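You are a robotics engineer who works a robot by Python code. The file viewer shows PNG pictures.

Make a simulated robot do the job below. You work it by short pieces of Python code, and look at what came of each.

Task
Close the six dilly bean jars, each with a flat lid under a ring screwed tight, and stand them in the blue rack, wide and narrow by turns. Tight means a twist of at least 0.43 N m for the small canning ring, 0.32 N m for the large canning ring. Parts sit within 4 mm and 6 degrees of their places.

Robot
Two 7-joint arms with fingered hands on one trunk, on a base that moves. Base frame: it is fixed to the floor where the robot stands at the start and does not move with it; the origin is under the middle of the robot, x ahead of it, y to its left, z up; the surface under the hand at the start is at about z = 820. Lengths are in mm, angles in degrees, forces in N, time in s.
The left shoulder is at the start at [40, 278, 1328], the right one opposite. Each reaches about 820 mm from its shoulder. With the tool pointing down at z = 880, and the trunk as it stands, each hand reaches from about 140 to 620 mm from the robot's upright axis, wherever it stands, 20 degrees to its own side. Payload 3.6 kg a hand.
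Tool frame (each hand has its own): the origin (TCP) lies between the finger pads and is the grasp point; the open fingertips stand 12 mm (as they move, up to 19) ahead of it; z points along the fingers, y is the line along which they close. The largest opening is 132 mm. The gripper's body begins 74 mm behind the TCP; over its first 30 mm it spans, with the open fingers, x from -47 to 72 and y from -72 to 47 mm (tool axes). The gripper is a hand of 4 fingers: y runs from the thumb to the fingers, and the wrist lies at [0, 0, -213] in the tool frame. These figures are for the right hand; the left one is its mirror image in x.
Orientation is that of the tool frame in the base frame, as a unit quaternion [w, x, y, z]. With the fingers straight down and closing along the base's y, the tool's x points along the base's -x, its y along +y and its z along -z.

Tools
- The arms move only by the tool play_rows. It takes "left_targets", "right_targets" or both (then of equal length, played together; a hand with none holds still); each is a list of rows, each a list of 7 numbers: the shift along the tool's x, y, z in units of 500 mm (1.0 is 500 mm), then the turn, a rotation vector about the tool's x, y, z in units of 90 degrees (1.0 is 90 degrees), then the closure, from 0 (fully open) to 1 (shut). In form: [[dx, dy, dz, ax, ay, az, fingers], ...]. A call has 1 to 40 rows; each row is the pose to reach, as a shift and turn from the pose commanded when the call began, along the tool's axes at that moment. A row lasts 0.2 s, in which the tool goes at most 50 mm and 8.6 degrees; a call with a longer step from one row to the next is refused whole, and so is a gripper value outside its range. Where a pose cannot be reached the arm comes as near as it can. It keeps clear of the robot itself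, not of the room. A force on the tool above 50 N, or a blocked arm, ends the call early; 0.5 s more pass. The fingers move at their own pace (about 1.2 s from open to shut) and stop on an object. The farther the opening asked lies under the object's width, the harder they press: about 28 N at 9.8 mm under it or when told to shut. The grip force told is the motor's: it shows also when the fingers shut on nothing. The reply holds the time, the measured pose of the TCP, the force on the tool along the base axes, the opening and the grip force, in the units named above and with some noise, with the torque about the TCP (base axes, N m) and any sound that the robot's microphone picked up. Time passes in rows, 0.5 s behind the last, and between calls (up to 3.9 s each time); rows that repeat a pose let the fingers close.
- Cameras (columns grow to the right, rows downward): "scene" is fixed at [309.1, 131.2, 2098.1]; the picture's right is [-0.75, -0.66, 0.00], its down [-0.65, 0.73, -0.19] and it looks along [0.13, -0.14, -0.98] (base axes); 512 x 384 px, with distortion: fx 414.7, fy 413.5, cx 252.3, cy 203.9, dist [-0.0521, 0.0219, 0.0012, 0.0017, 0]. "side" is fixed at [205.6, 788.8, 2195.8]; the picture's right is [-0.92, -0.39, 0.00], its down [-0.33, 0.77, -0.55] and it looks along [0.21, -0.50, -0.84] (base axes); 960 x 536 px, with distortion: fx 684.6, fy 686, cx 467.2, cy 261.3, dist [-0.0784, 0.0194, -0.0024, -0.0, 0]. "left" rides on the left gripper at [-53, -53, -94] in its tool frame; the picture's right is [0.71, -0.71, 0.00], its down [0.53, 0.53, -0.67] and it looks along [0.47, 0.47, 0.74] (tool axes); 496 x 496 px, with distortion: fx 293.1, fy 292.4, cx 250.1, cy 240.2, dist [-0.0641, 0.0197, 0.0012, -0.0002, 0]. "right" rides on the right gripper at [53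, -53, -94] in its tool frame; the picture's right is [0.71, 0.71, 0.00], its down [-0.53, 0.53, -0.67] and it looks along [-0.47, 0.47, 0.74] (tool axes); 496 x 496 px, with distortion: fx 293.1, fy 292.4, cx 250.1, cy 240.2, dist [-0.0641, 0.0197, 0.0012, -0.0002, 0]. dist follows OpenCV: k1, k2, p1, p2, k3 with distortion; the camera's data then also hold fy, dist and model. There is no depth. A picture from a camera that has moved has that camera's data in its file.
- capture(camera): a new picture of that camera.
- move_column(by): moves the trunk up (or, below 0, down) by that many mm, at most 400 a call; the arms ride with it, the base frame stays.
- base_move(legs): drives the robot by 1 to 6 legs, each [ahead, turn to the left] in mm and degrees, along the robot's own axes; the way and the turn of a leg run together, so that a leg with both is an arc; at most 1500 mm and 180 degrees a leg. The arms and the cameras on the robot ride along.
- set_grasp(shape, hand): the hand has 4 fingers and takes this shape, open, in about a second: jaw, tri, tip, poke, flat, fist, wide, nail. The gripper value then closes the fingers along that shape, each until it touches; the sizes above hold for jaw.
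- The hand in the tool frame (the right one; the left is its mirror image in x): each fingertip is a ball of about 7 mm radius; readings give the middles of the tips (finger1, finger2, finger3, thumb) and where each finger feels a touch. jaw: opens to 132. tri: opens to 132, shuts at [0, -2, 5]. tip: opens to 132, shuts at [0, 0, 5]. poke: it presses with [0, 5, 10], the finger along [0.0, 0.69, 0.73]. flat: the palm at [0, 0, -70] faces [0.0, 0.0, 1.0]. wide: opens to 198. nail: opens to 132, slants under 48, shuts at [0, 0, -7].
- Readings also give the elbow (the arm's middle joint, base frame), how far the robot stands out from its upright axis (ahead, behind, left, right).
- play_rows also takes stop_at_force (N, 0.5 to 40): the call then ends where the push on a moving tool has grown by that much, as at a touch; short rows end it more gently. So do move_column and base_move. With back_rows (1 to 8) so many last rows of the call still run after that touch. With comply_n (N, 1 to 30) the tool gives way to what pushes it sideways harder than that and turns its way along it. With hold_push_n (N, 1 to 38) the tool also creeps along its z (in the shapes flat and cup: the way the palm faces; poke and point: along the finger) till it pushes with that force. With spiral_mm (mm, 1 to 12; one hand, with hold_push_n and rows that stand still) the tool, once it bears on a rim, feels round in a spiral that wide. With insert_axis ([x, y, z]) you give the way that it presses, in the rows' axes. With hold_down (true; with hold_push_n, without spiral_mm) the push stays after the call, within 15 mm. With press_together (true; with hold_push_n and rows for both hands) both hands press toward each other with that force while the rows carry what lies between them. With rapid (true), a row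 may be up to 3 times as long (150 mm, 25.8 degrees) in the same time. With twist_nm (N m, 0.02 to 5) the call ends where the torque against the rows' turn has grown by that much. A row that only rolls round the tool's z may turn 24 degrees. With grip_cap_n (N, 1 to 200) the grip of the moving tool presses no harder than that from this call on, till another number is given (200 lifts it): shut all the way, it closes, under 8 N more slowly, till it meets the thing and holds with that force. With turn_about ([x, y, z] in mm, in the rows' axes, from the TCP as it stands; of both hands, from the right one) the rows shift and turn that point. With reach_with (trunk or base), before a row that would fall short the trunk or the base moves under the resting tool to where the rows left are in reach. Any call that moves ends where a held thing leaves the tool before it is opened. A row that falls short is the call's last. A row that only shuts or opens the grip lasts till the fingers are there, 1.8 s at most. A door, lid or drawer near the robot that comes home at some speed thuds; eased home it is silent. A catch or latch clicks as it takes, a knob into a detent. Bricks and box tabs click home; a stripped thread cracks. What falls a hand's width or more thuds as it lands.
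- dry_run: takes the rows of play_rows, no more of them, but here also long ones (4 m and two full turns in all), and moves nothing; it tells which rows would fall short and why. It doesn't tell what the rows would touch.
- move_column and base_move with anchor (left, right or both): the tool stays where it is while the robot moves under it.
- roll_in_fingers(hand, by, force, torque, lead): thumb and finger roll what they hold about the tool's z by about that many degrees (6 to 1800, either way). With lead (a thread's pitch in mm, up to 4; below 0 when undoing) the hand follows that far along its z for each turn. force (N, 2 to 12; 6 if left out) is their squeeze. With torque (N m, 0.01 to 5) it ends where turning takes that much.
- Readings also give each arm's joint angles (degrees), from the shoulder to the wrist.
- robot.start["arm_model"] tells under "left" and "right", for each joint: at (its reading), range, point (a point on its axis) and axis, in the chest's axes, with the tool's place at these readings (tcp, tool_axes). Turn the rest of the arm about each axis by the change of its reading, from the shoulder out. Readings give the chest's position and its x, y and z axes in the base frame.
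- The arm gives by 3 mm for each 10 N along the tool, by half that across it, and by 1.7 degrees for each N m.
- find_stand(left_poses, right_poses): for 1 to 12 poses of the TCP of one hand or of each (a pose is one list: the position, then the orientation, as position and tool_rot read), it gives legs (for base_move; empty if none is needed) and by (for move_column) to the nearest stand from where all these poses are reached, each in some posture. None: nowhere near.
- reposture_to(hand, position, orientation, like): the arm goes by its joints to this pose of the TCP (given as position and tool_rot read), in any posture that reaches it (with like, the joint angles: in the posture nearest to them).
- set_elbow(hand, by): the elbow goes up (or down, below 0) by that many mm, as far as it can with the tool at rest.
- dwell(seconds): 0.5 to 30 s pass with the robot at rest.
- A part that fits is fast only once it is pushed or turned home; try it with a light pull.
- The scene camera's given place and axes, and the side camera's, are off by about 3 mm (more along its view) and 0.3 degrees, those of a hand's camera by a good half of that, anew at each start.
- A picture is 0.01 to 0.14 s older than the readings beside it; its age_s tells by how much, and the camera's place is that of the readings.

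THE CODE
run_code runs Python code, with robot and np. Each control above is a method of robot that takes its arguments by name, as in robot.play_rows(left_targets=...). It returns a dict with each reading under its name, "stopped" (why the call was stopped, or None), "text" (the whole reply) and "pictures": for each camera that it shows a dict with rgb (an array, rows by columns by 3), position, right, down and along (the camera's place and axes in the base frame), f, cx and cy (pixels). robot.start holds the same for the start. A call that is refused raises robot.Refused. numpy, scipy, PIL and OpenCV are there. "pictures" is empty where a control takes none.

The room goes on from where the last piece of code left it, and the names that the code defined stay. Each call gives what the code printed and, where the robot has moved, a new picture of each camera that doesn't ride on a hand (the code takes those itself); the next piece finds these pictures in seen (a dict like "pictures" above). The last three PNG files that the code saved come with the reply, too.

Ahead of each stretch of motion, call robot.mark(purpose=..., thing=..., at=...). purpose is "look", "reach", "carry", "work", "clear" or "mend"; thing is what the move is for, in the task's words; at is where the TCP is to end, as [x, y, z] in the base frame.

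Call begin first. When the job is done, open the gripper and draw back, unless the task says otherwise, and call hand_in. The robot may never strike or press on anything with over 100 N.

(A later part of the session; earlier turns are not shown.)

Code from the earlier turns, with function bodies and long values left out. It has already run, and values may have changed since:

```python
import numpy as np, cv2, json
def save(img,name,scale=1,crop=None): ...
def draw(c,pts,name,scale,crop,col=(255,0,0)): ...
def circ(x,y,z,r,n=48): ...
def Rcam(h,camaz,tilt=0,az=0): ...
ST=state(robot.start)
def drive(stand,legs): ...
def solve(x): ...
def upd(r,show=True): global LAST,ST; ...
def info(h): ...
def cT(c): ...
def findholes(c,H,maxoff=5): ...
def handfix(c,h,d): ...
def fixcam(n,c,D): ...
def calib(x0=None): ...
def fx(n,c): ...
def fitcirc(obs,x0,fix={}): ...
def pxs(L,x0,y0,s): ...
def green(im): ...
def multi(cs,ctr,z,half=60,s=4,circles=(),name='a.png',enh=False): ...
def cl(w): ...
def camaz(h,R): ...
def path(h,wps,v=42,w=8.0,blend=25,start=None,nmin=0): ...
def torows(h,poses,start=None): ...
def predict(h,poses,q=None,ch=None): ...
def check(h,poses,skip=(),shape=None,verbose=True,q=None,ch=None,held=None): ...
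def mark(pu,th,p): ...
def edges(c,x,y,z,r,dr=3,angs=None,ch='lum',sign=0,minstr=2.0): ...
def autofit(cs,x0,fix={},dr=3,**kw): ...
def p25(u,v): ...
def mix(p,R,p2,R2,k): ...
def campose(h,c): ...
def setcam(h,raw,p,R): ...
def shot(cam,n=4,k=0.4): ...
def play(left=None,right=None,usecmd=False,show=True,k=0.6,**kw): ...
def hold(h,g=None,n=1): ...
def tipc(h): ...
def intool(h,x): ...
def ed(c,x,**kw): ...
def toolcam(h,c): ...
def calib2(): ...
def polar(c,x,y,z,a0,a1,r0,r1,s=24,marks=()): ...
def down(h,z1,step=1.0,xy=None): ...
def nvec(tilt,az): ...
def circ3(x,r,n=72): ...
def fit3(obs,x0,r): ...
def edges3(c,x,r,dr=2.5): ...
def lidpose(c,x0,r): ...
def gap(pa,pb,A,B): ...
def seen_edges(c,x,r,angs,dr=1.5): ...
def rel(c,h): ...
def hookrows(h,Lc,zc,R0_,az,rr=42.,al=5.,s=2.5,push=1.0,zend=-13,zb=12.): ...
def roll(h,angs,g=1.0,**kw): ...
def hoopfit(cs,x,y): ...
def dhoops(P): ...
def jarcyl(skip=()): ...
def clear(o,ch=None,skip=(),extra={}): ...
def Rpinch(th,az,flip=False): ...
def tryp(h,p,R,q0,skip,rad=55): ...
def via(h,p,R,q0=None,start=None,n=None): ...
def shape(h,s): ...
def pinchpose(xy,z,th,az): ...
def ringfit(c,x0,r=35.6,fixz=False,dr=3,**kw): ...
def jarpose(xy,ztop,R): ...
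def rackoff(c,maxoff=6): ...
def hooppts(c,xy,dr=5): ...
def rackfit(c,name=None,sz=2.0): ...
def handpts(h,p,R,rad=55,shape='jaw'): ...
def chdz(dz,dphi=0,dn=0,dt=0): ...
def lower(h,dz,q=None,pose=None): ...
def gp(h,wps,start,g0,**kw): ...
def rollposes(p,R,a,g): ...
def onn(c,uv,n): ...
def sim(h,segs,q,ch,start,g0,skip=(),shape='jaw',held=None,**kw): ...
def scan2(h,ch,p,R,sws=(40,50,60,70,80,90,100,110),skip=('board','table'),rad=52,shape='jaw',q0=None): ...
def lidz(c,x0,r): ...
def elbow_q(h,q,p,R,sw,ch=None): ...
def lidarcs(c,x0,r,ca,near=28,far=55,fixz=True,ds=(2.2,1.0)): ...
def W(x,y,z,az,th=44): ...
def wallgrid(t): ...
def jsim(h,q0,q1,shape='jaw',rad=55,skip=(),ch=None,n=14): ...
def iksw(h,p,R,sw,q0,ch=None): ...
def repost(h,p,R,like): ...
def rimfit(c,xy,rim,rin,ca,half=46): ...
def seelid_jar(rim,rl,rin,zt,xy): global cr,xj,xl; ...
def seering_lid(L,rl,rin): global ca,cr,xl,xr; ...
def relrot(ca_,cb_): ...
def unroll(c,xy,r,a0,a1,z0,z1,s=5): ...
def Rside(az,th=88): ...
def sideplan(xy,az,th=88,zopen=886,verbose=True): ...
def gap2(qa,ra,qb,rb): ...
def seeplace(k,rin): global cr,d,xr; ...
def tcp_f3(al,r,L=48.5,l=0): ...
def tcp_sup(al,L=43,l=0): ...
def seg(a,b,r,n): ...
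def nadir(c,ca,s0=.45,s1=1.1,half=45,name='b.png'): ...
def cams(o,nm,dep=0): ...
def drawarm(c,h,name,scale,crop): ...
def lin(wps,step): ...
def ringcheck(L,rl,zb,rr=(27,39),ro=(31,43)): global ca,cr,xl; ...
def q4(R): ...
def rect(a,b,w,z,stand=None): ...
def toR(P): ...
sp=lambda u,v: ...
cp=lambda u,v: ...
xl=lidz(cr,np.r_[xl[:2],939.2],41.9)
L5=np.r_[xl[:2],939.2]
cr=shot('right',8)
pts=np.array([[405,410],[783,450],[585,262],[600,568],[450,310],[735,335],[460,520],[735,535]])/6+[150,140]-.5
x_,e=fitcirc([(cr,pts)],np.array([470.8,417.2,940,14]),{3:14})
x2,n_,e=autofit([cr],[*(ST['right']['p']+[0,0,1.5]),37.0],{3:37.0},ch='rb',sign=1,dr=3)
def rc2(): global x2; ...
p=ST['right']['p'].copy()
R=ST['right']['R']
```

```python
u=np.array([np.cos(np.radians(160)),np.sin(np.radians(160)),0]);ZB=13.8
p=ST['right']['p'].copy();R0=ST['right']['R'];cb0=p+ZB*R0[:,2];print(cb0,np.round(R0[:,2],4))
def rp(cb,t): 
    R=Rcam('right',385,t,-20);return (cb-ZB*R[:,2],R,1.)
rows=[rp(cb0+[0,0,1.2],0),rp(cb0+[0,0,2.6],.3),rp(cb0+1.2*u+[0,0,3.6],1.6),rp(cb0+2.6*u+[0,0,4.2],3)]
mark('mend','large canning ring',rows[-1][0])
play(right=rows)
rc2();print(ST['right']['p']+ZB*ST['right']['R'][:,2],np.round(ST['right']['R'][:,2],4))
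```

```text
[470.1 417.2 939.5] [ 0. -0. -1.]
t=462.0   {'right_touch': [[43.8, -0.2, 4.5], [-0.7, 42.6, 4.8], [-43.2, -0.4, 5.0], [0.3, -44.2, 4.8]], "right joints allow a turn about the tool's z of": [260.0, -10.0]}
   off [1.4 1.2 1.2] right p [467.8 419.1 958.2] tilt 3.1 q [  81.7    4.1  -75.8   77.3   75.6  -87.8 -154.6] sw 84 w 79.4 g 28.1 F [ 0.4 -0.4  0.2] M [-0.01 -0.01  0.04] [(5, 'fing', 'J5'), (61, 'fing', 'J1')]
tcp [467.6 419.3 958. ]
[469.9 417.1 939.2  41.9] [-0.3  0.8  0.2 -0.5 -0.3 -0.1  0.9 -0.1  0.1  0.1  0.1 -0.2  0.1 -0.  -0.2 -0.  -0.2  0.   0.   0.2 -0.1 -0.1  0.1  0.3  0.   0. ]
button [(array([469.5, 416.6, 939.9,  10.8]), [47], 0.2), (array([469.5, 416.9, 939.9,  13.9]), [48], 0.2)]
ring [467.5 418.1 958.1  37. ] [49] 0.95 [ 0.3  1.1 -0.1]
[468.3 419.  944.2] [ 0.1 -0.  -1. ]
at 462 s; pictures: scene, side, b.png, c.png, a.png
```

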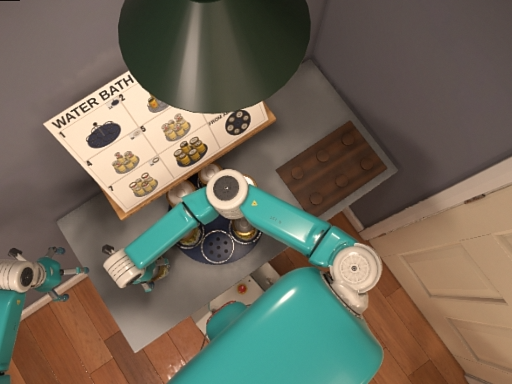

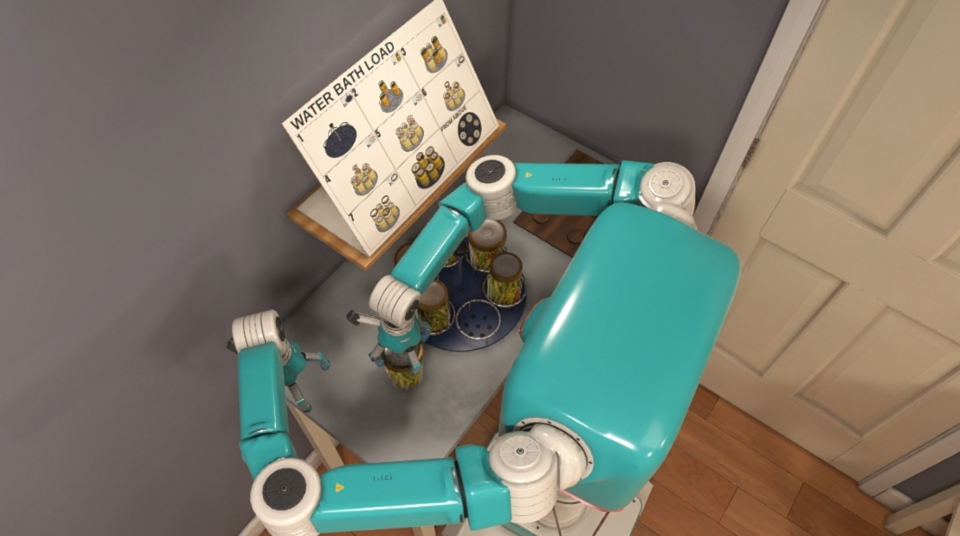

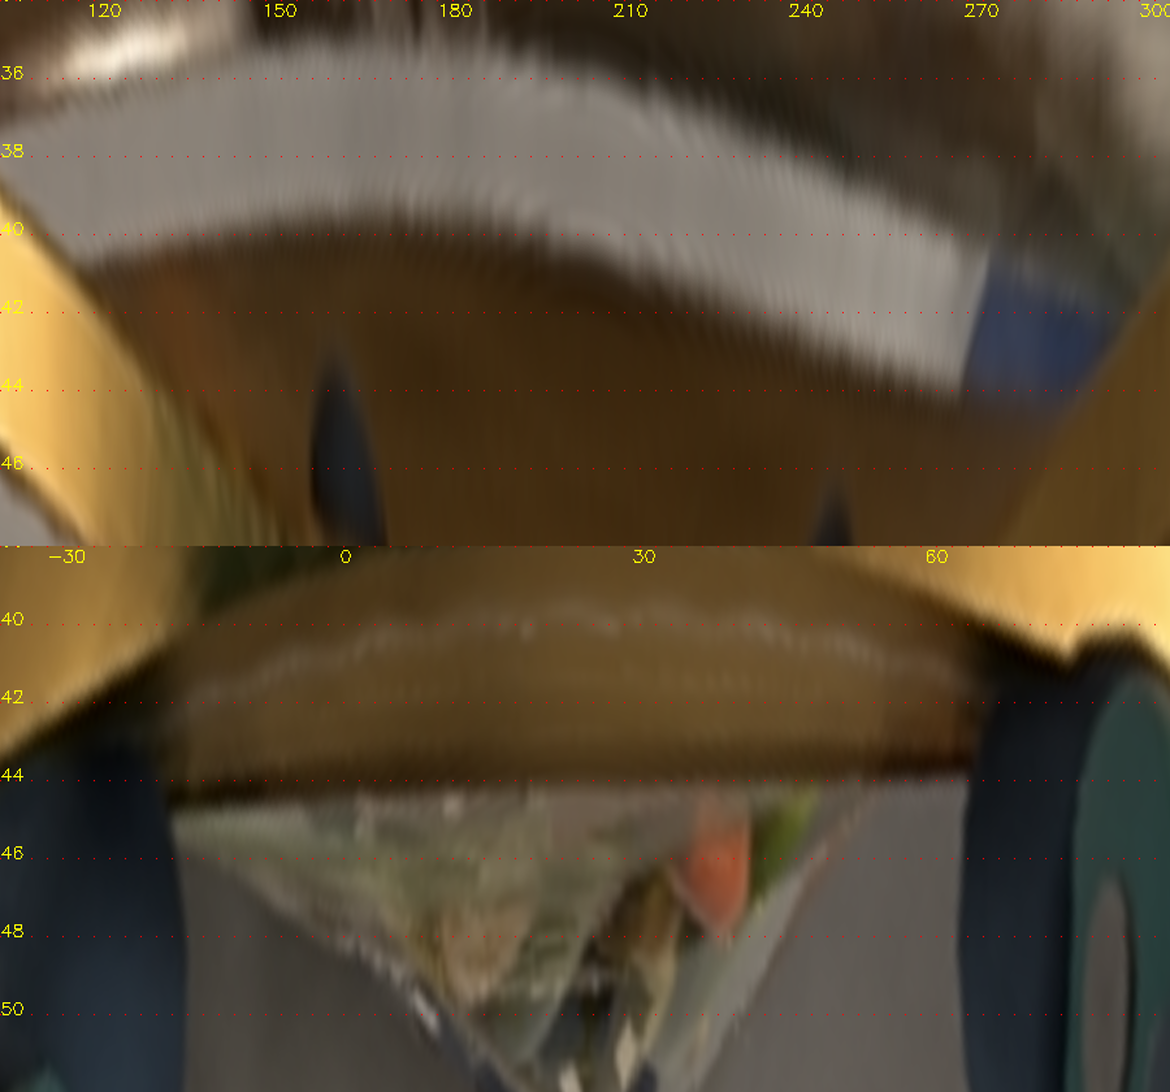

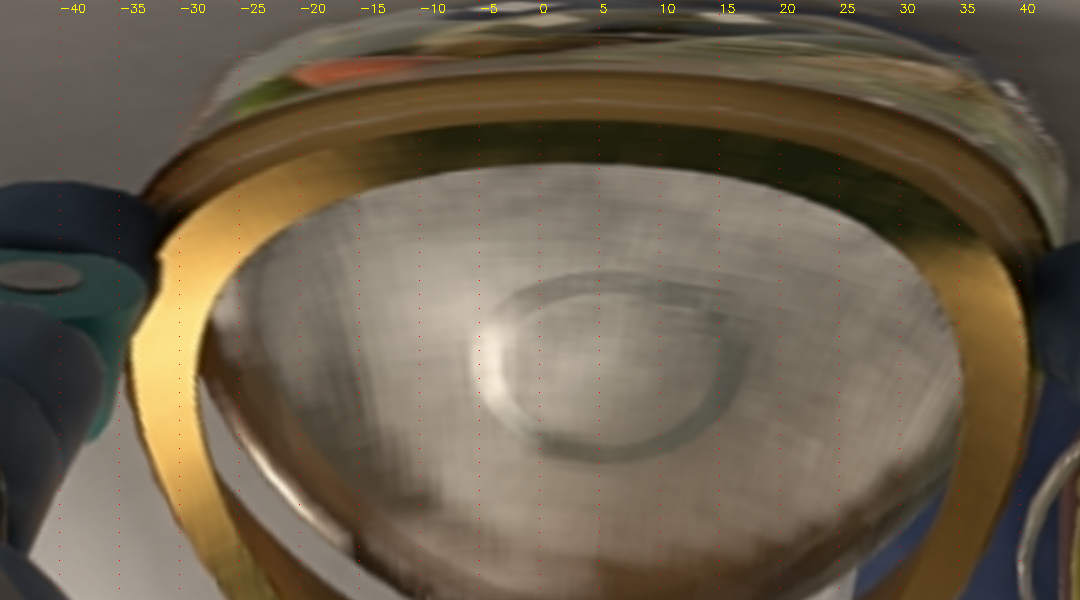

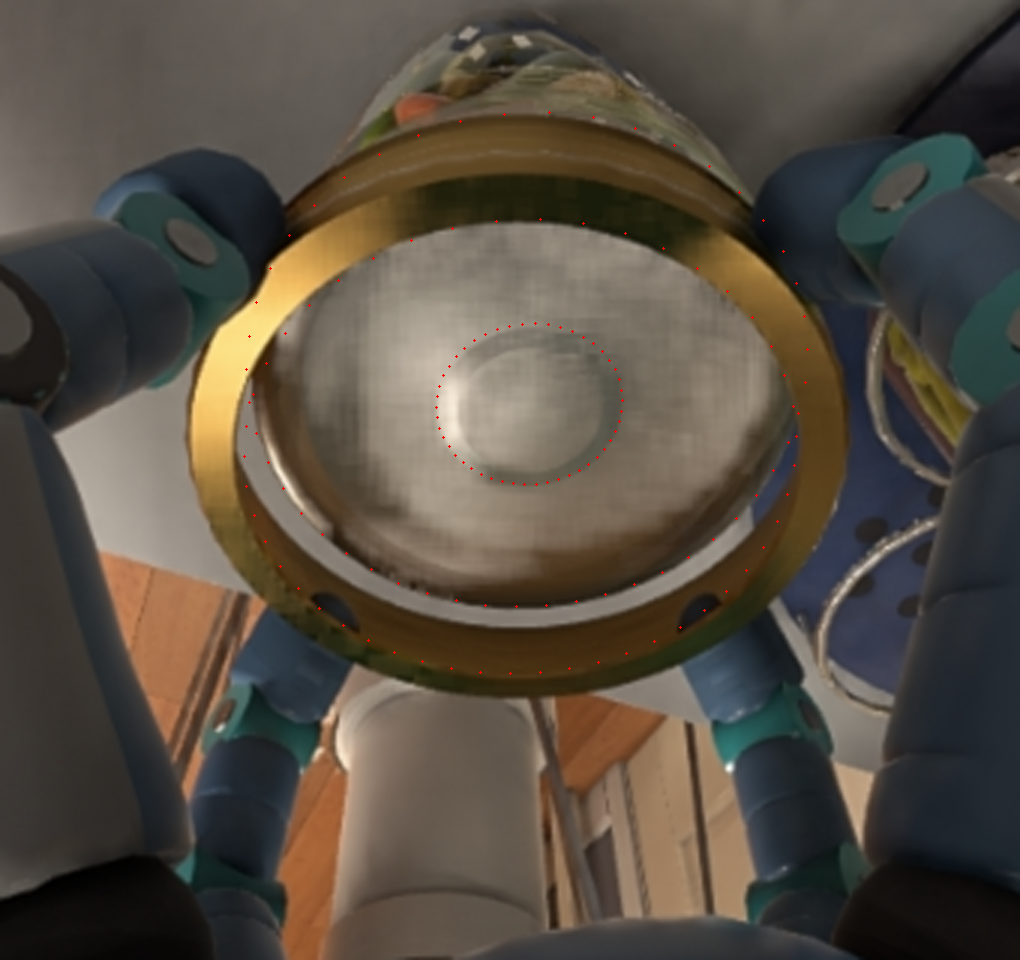

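```python
cb=ST['right']['p']+ZB*ST['right']['R'][:,2]
d1=np.array([-2.0,-.6,0]);d2=np.array([2.9,-2.1,0]);dz=np.array([0,0,940.2-cb[2]])
rows=[rp(cb+d1*.7+dz*.1,3),rp(cb+d1+dz*.35,3),rp(cb+d1+dz*.7,3),rp(cb+d1+dz,3),rp(cb+d1+dz,3)]+[rp(cb+d1+(d2-d1)*f+dz,3) for f in (.25,.5,.75,1)]
mark('mend','large canning ring',rows[-1][0])
play(right=rows,stop_at_force=4)
rc2();print(ST['right']['p']+ZB*ST['right']['R'][:,2],np.round(ST['right']['R'][:,2],4))
```

```text
t=464.3   {'right_touch': [[43.8, 0.1, 5.1], [-0.4, 43.2, 4.8], [-43.2, 0.3, 5.4], [0.4, -44.1, 5.2]], "right joints allow a turn about the tool's z of": [260.0, -10.0]}
   off [ 0.4  1.2 -0.6] right p [470.8 417.9 953.6] tilt 2.9 q [  81.2    4.2  -76.2   76.9   75.3  -87.4 -154.7] sw 84 w 79.4 g 28.0 F [ 0.4  0.7 -1.3] M [-0.    0.01 -0.01] [(-2, 'fing', 'J5'), (58, 'fing', 'J1')]
tcp [470.6 417.7 953.8]
[471.2 417.4 939.2  41.9] [ 0.1 -0.3 -0.2 -0.9  0.7 -1.  -0.6 -1.   0.7  0.1  0.6  1.3  0.7  0.5 -0.2  0.1 -0.2 -0.4 -0.1 -0.1 -0.1 -0.2 -0.4 -0.4  0.   0. ]
button [(array([471.1, 417.1, 939.9,  10.9]), [51], 0.3), (array([471.2, 417.1, 939.9,  13.9]), [51], 0.35)]
ring [470.3 416.6 953.2  37. ] [48] 0.8 [0.1 1.1 0.6]
[471.2 417.4 940. ] [ 0. -0. -1.]
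at 464 s; pictures: scene, side, b.png, c.png, a.png
```

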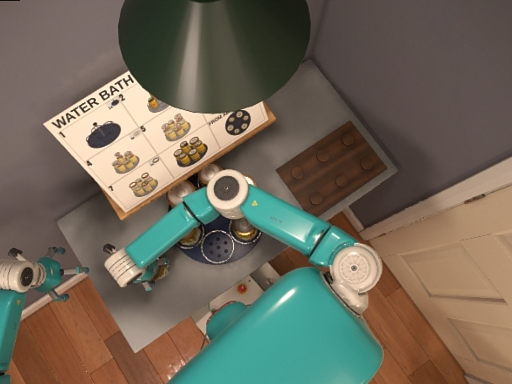

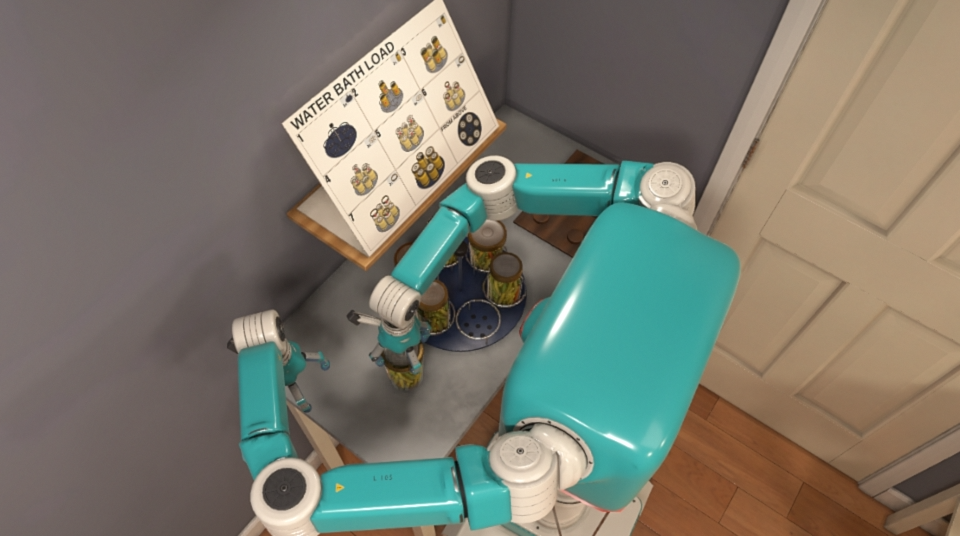

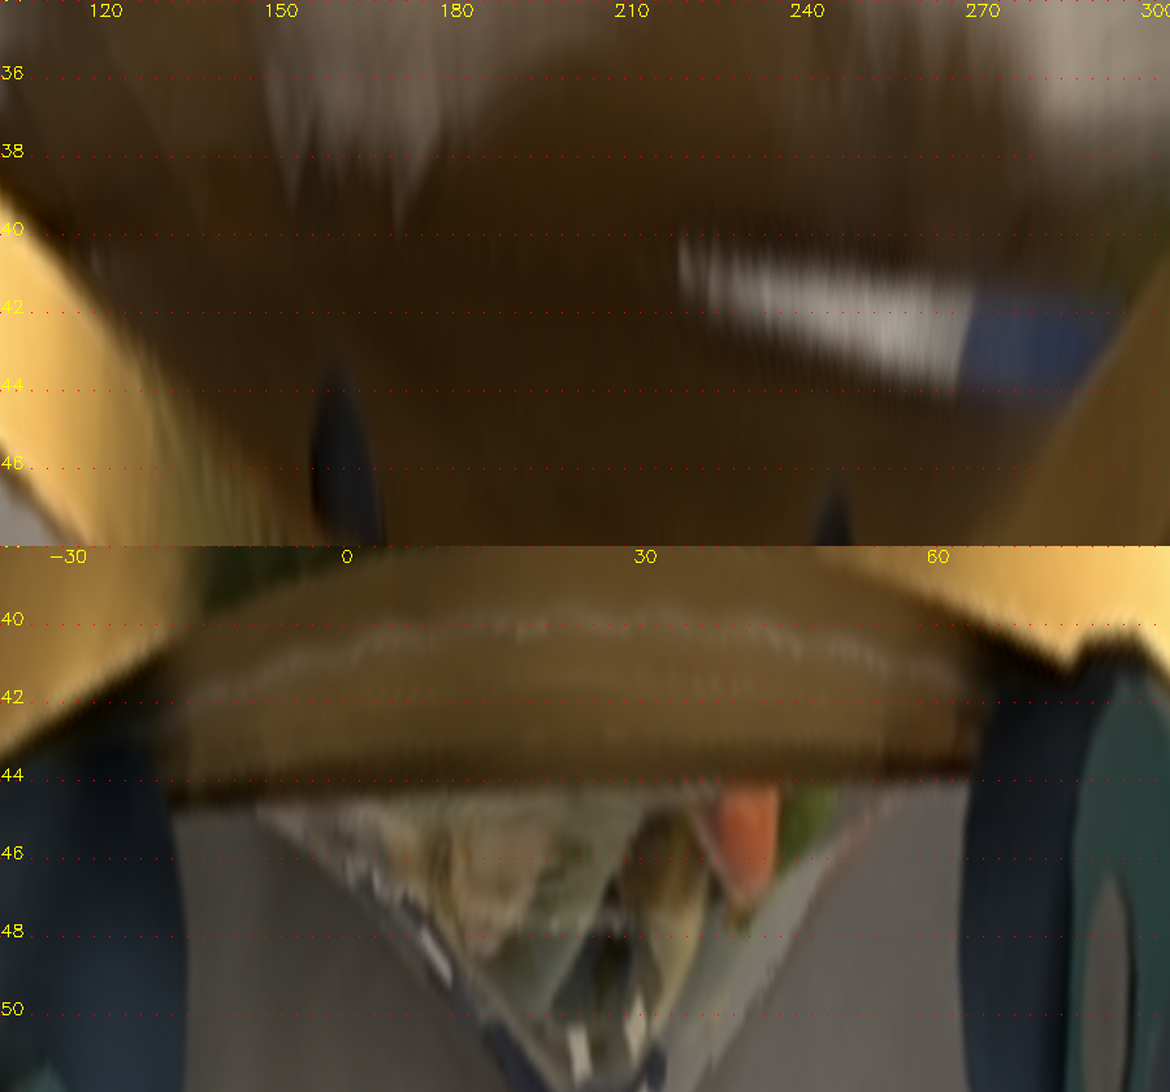

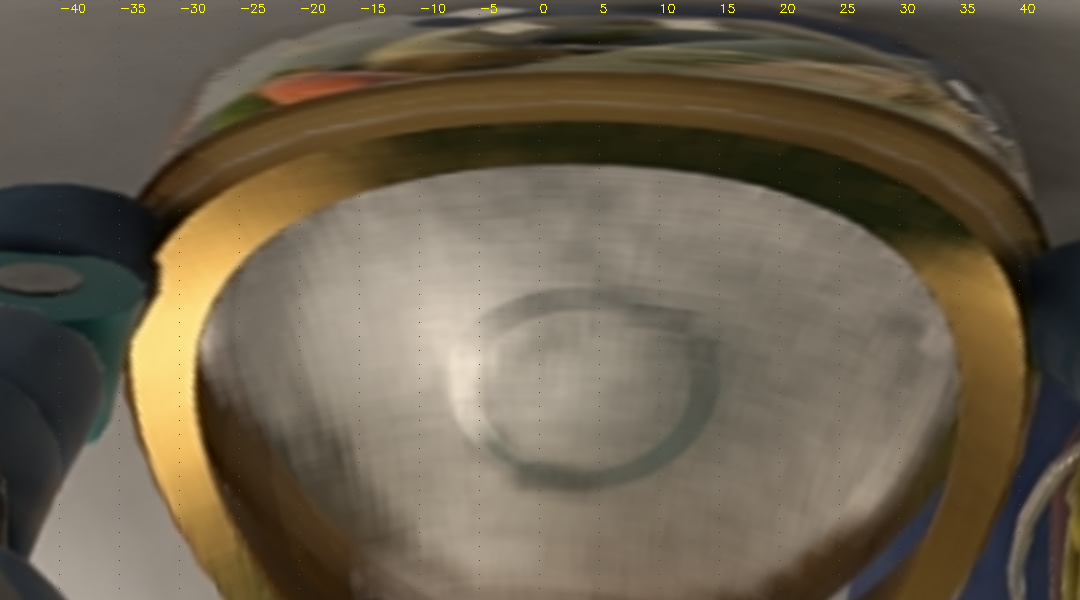

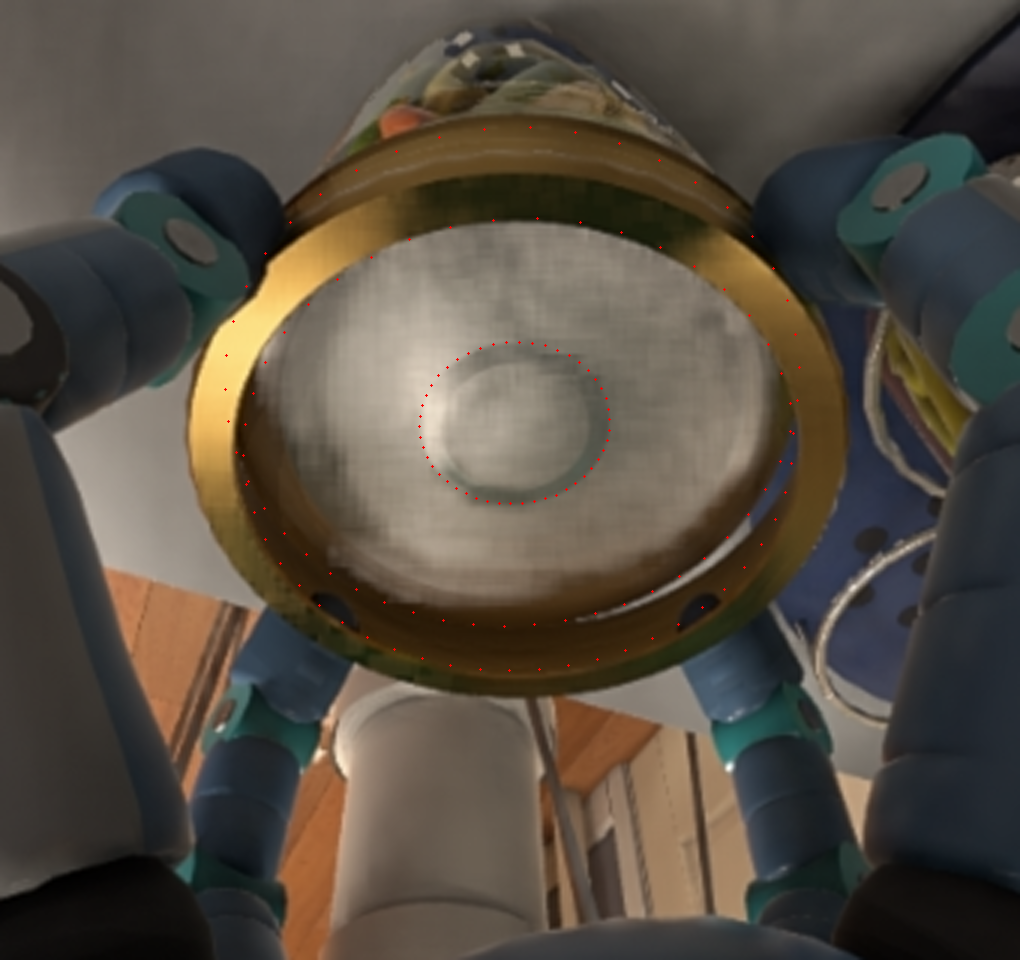

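```python
cb=ST['right']['p']+ZB*ST['right']['R'][:,2];s_=np.array([.3,-.6,0])
rows=[rp(cb+s_*min(1,(i+1)/2)+[0,0,-z],t) for i,(z,t) in enumerate(zip((.7,1.7,2.8,3.9,5,6.1),(3,3,2.5,1.7,.8,0)))]+[rp(cb+s_+[0,0,-z],0) for z in np.arange(7.4,16,1.3)]
mark('carry','large canning ring',rows[-1][0])
play(right=rows,stop_at_force=6)
rc2();print(ST['right']['p']+ZB*ST['right']['R'][:,2],np.round(ST['right']['R'][:,2],4))
```

```text
t=467.4 STOP: stopped in row 13 (right hand): the force on the tool changed by as much as was asked; the commanded pose now lies on the row's line, as far along as the tool got {'right_touch': [[43.9, 0.0, 5.5], [0.0, 42.7, 4.9], [-42.9, -0.3, 4.8], [0.2, -44.4, 4.7]], "right joints allow a turn about the tool's z of": [280.0, -10.0], 'stopped in row 13 (right hand)': "the force on the tool changed by as much as was asked; the commanded pose now lies on the row's line, as far along as the tool got"}
   off [ 1.2 -0.2  4.8] right p [472.7 416.6 943.4] tilt 0.4 q [  79.2    4.7  -75.6   75.6   76.1  -85.7 -157.3] sw 82 w 79.8 g 28.1 F [0.5 1.  4.1] M [0.05 0.02 0.01] [(-4, 'fing', 'J5'), (52, 'fore0', 'shelf')]
tcp [471.9 416.5 943.3]
[470.3 416.3 939.2  41.9] [ 0.   0.3  0.1 -1.4 -1.5 -1.2 -1.  -0.9  0.1  0.8  0.6  0.2  0.5  0.3  0.7  0.7  0.7  0.7  0.3 -0.6 -0.5 -0.9 -1.4 -1.7  0.   0. ]
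button [(array([472.9, 417.2, 939.9,  11.3]), [56], 0.4), (array([471.6, 416.7, 939.9,  14. ]), [37], 1.15)]
ring [471.9 416.1 943.   37. ] [58] 0.4 [0.1 0.4 0.2]
[472.  416.6 929.5] [ 0.  0. -1.]
at 467 s; pictures: scene, side, b.png, c.png, a.png
```

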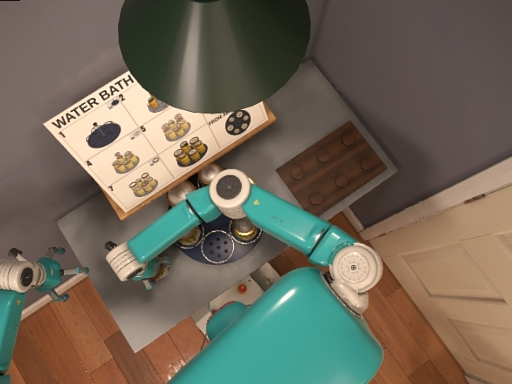

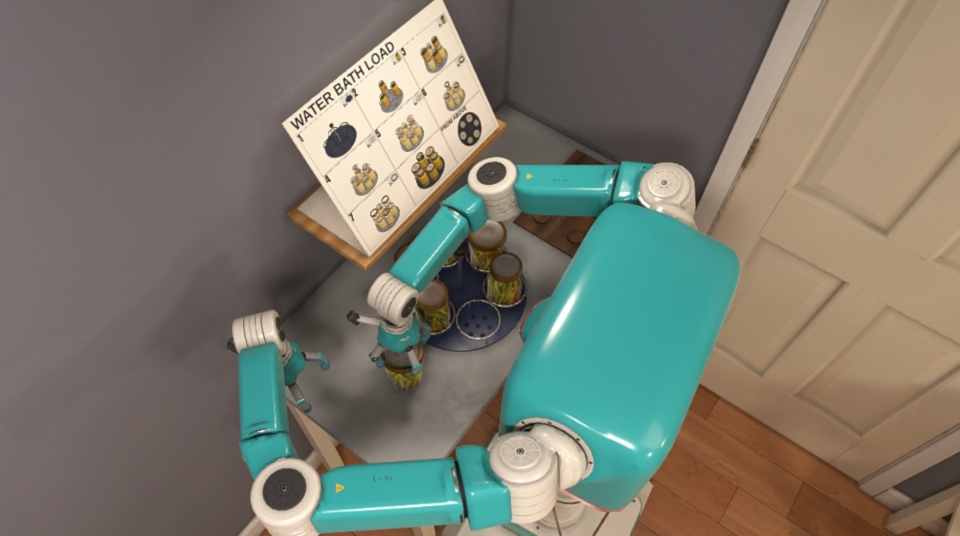

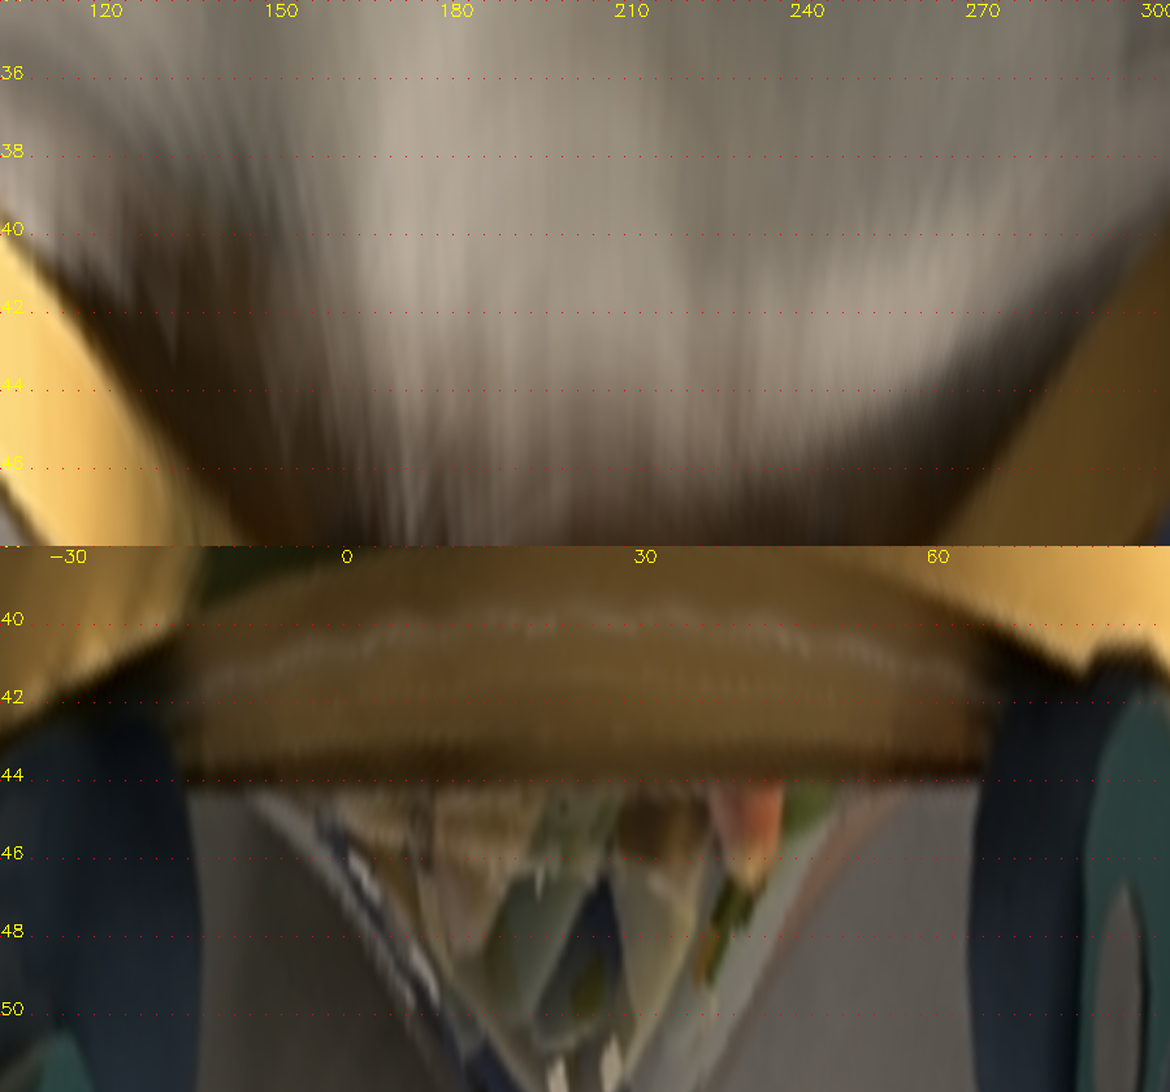

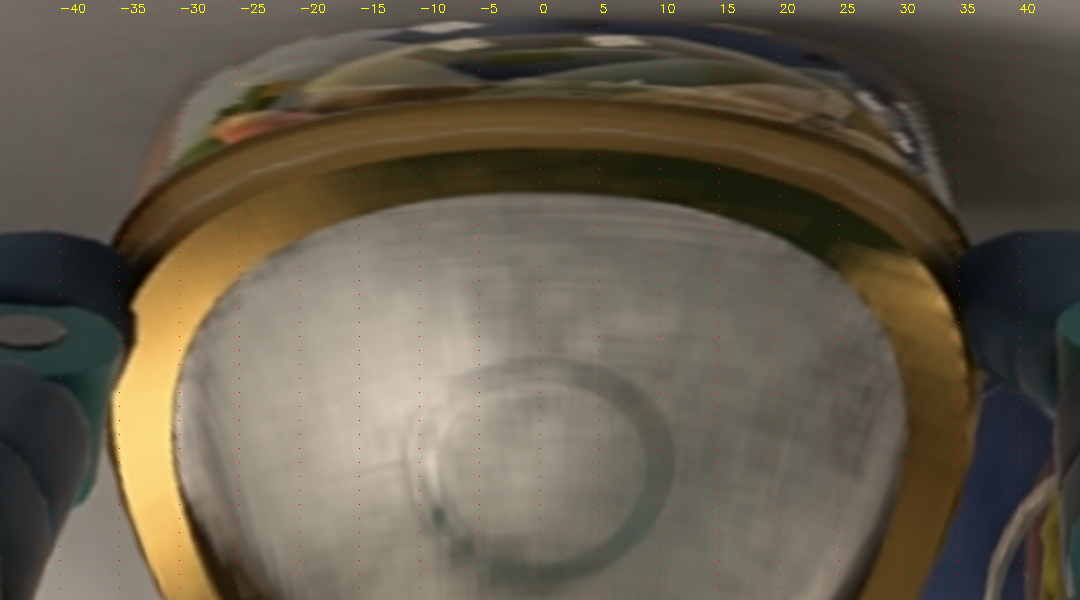

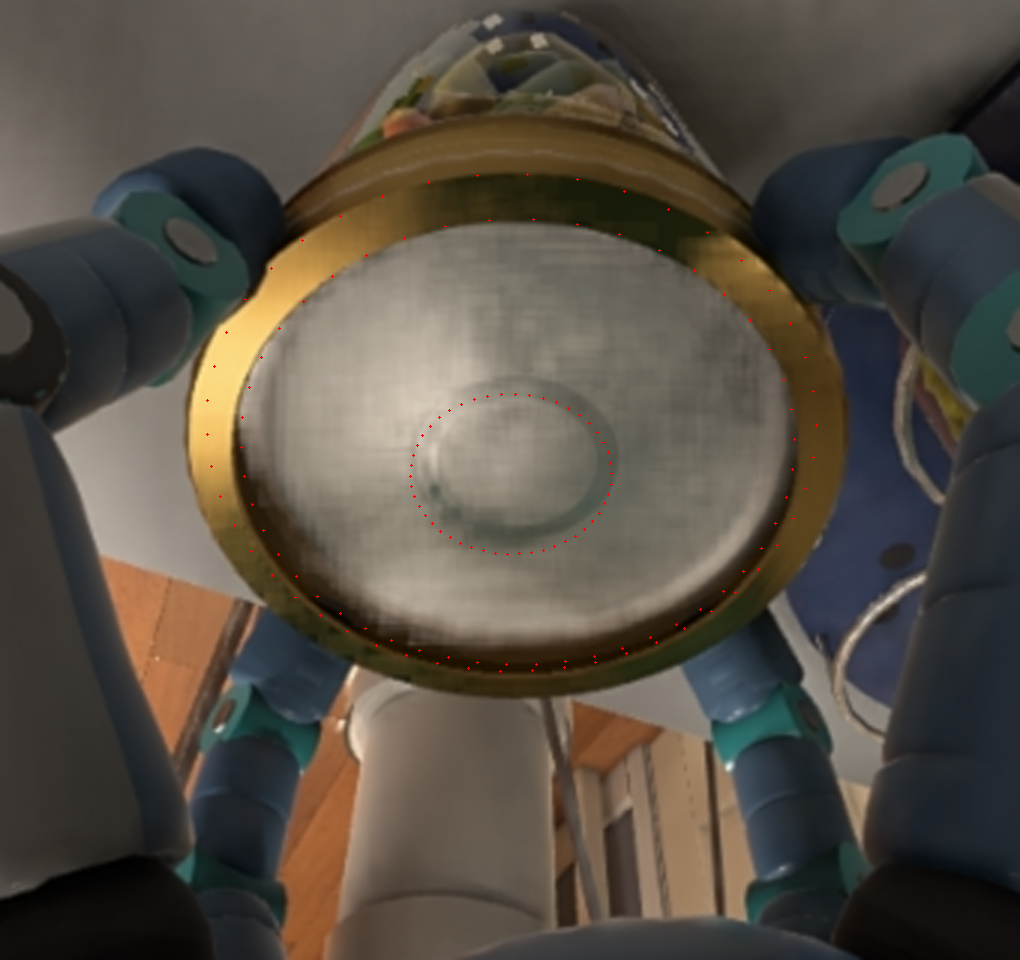

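```python
mark('work','large canning ring',[*ST['right']['p'][:2],939])
imA=cr
r=roll('right',np.r_[np.arange(12,241,12),np.arange(248,305,7)],hold_push_n=10,twist_nm=0.15)
cr=shot('right',8);print(camaz('right',ST['right']['R']),np.round(ST['right']['R'][:,2],4))
save(cr['rgb'],'a.png',3,(80,60,420,380))
```

```text
t=472.7 stopped in row 24 (right hand): the torque grew by the amount asked; the commanded pose is now the measured one | turned 257.8 {}
right p [474.  416.  938.8] tilt 0.3 q [  56.2   -8.4  -46.2   74.    39.4 -109.6   85.1] sw 38 w 79.8 g 27.5 F [-0.6 -0.   2.9] M [0.01 0.02 0.02] [(-6, 'fing', 'J5'), (44, 'fing', 'J1')]
127.13298450953778 [-0. -0. -1.]
at 473 s; pictures: scene, side, a.png
```

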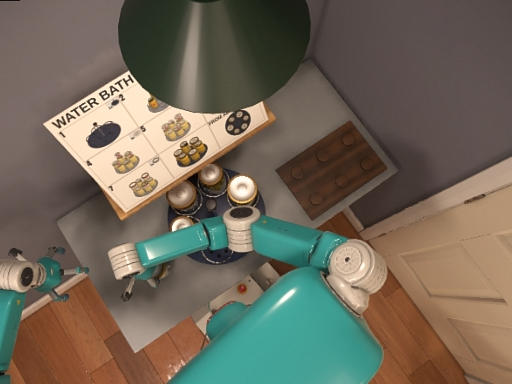

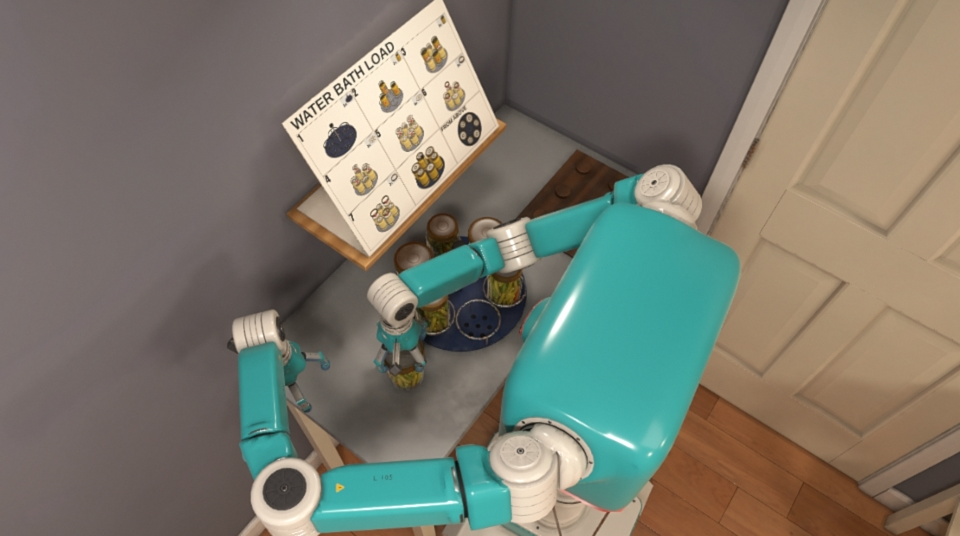

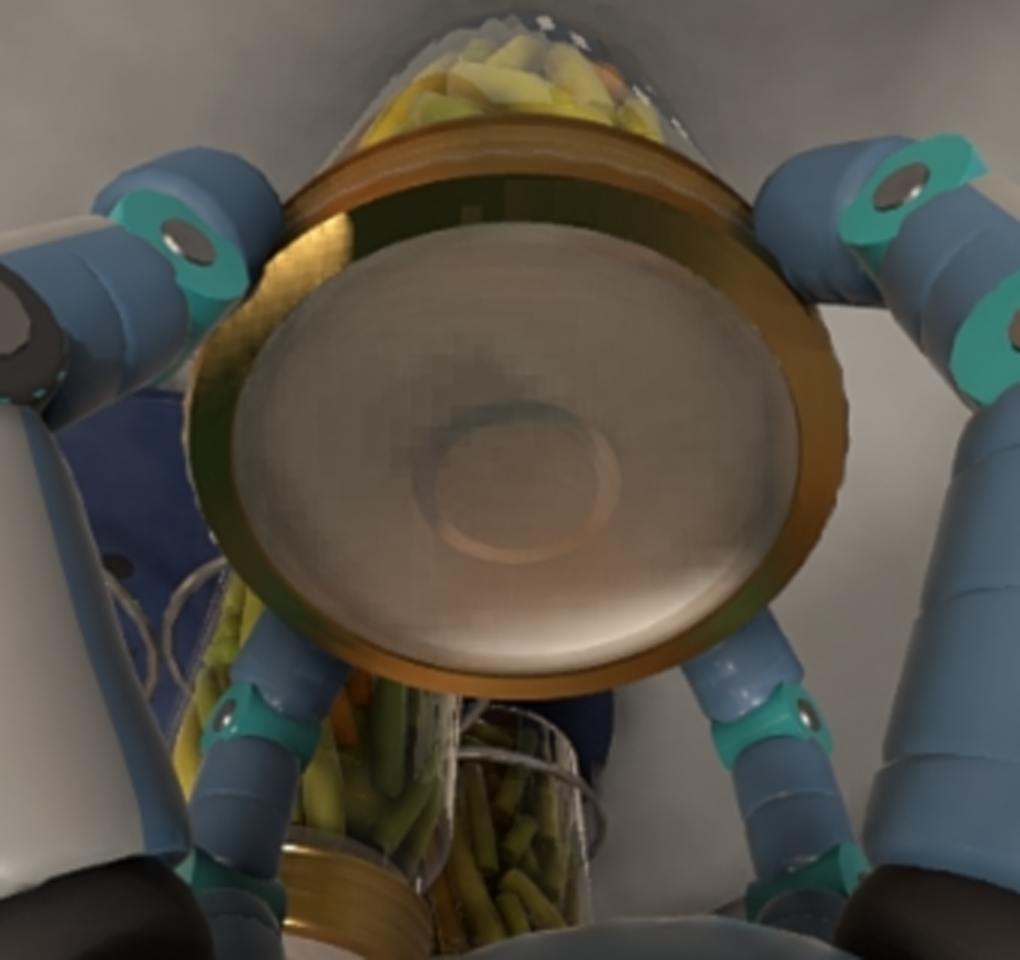

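```python
p=ST['right']['p'].copy();ca=camaz('right',ST['right']['R']);imB=cr
play(right=[(p,Rcam('right',ca-a),1.) for a in np.r_[0,0,0,0,np.arange(1.5,10.6,1.5)]],hold_push_n=35)
cr=shot('right',8);print(camaz('right',ST['right']['R'])-ca,np.round(ST['right']['R'][:,2],4),ST['right']['M'])
save(np.vstack([imB['rgb'][60:130,150:350],cr['rgb'][60:130,150:350]]),'a.png',5)
```

```text
t=475.2   {'right_touch': [[44.5, -0.2, 5.5], [-0.2, 43.0, 5.6], [-44.1, -0.2, 3.9], [-0.5, -43.5, 4.2]], "right joints allow a turn about the tool's z of": [0.0, -280.0]}
   off [-0.9  1.3 -1.9] right p [472.5 416.1 937.5] tilt 0.3 q [  55.7   -8.9  -45.9   74.1   37.9 -109.3   93.8] sw 37 w 79.1 g 28.1 F [ 1.6 -3.4 35.5] M [-0.21  0.22  0.4 ] [(-5, 'fing', 'J5'), (51, 'elbow', 'J4')]
-9.539361035864275 [ 0.  0. -1.] [-0.2  0.2  0.4]
at 475 s; pictures: scene, side, a.png
```

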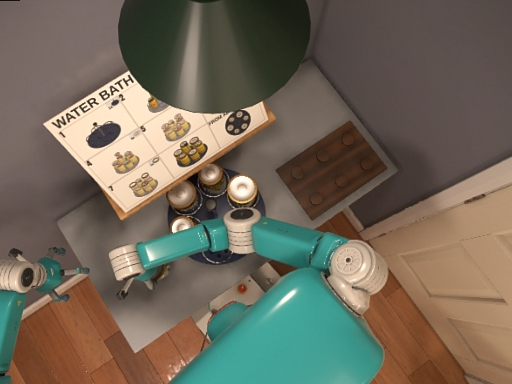

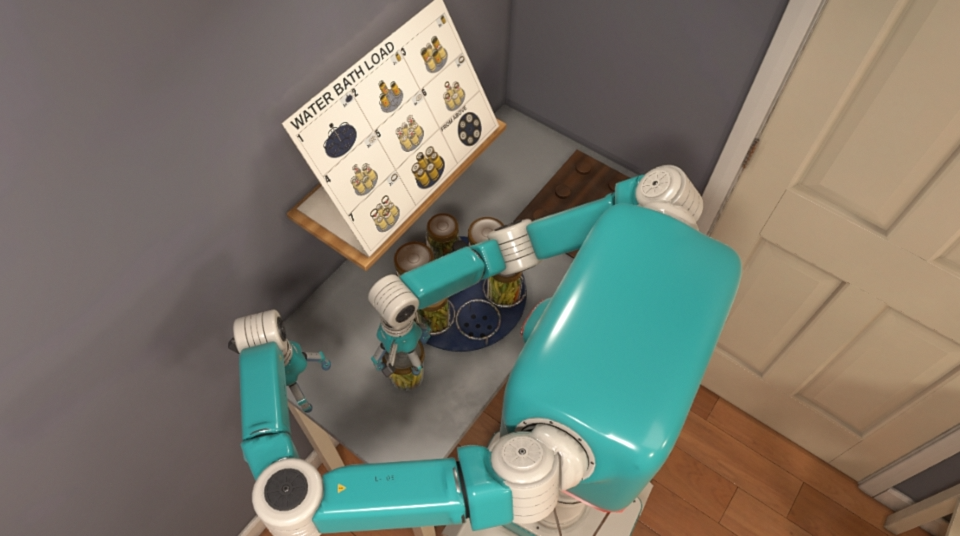

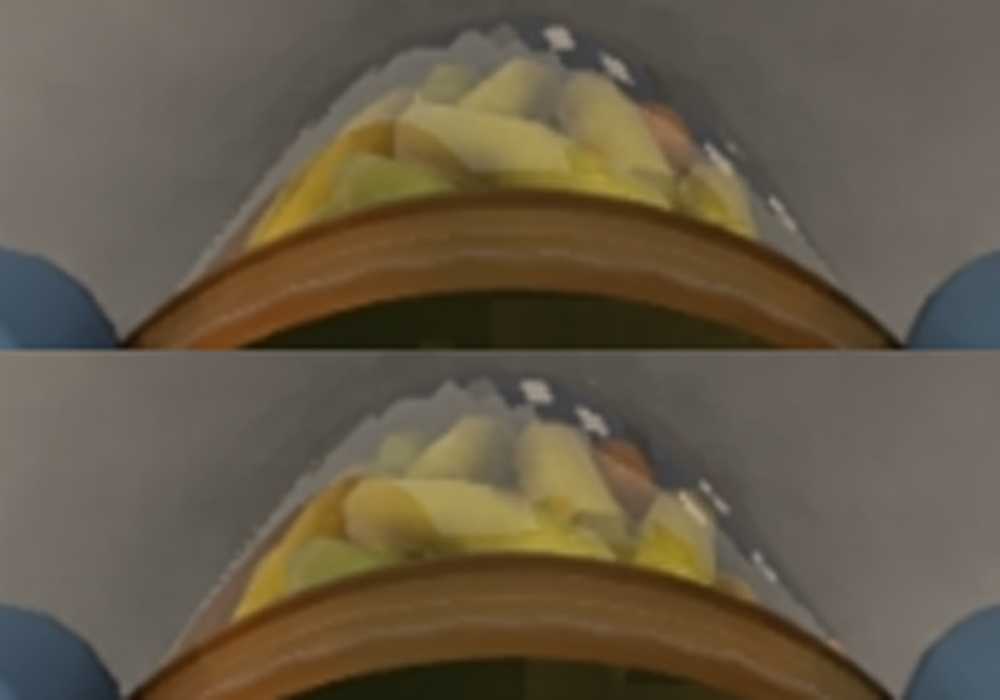

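```python
imB=cr
r=roll('right',[0,1,2,3,3.5],hold_push_n=35)
cr=shot('right',8);print(ST['right']['M'],np.round(ST['right']['R'][:,2],4))
save(np.vstack([imB['rgb'][60:130,150:350],cr['rgb'][60:130,150:350]]),'a.png',5)
```

```text
t=476.4 None | turned 3.0 {}
right p [472.1 416.6 936.6] tilt 0.6 q [  56.    -8.5  -46.5   74.1   38.6 -108.9   97.6] sw 38 w 79.1 g 27.7 F [ 1.3 -4.  34.2] M [-0.21  0.28  0.46] [(-6, 'fing', 'J5'), (51, 'elbow', 'J4')]
[-0.2  0.3  0.5] [ 0.  0. -1.]
at 476 s; pictures: scene, side, a.png
```

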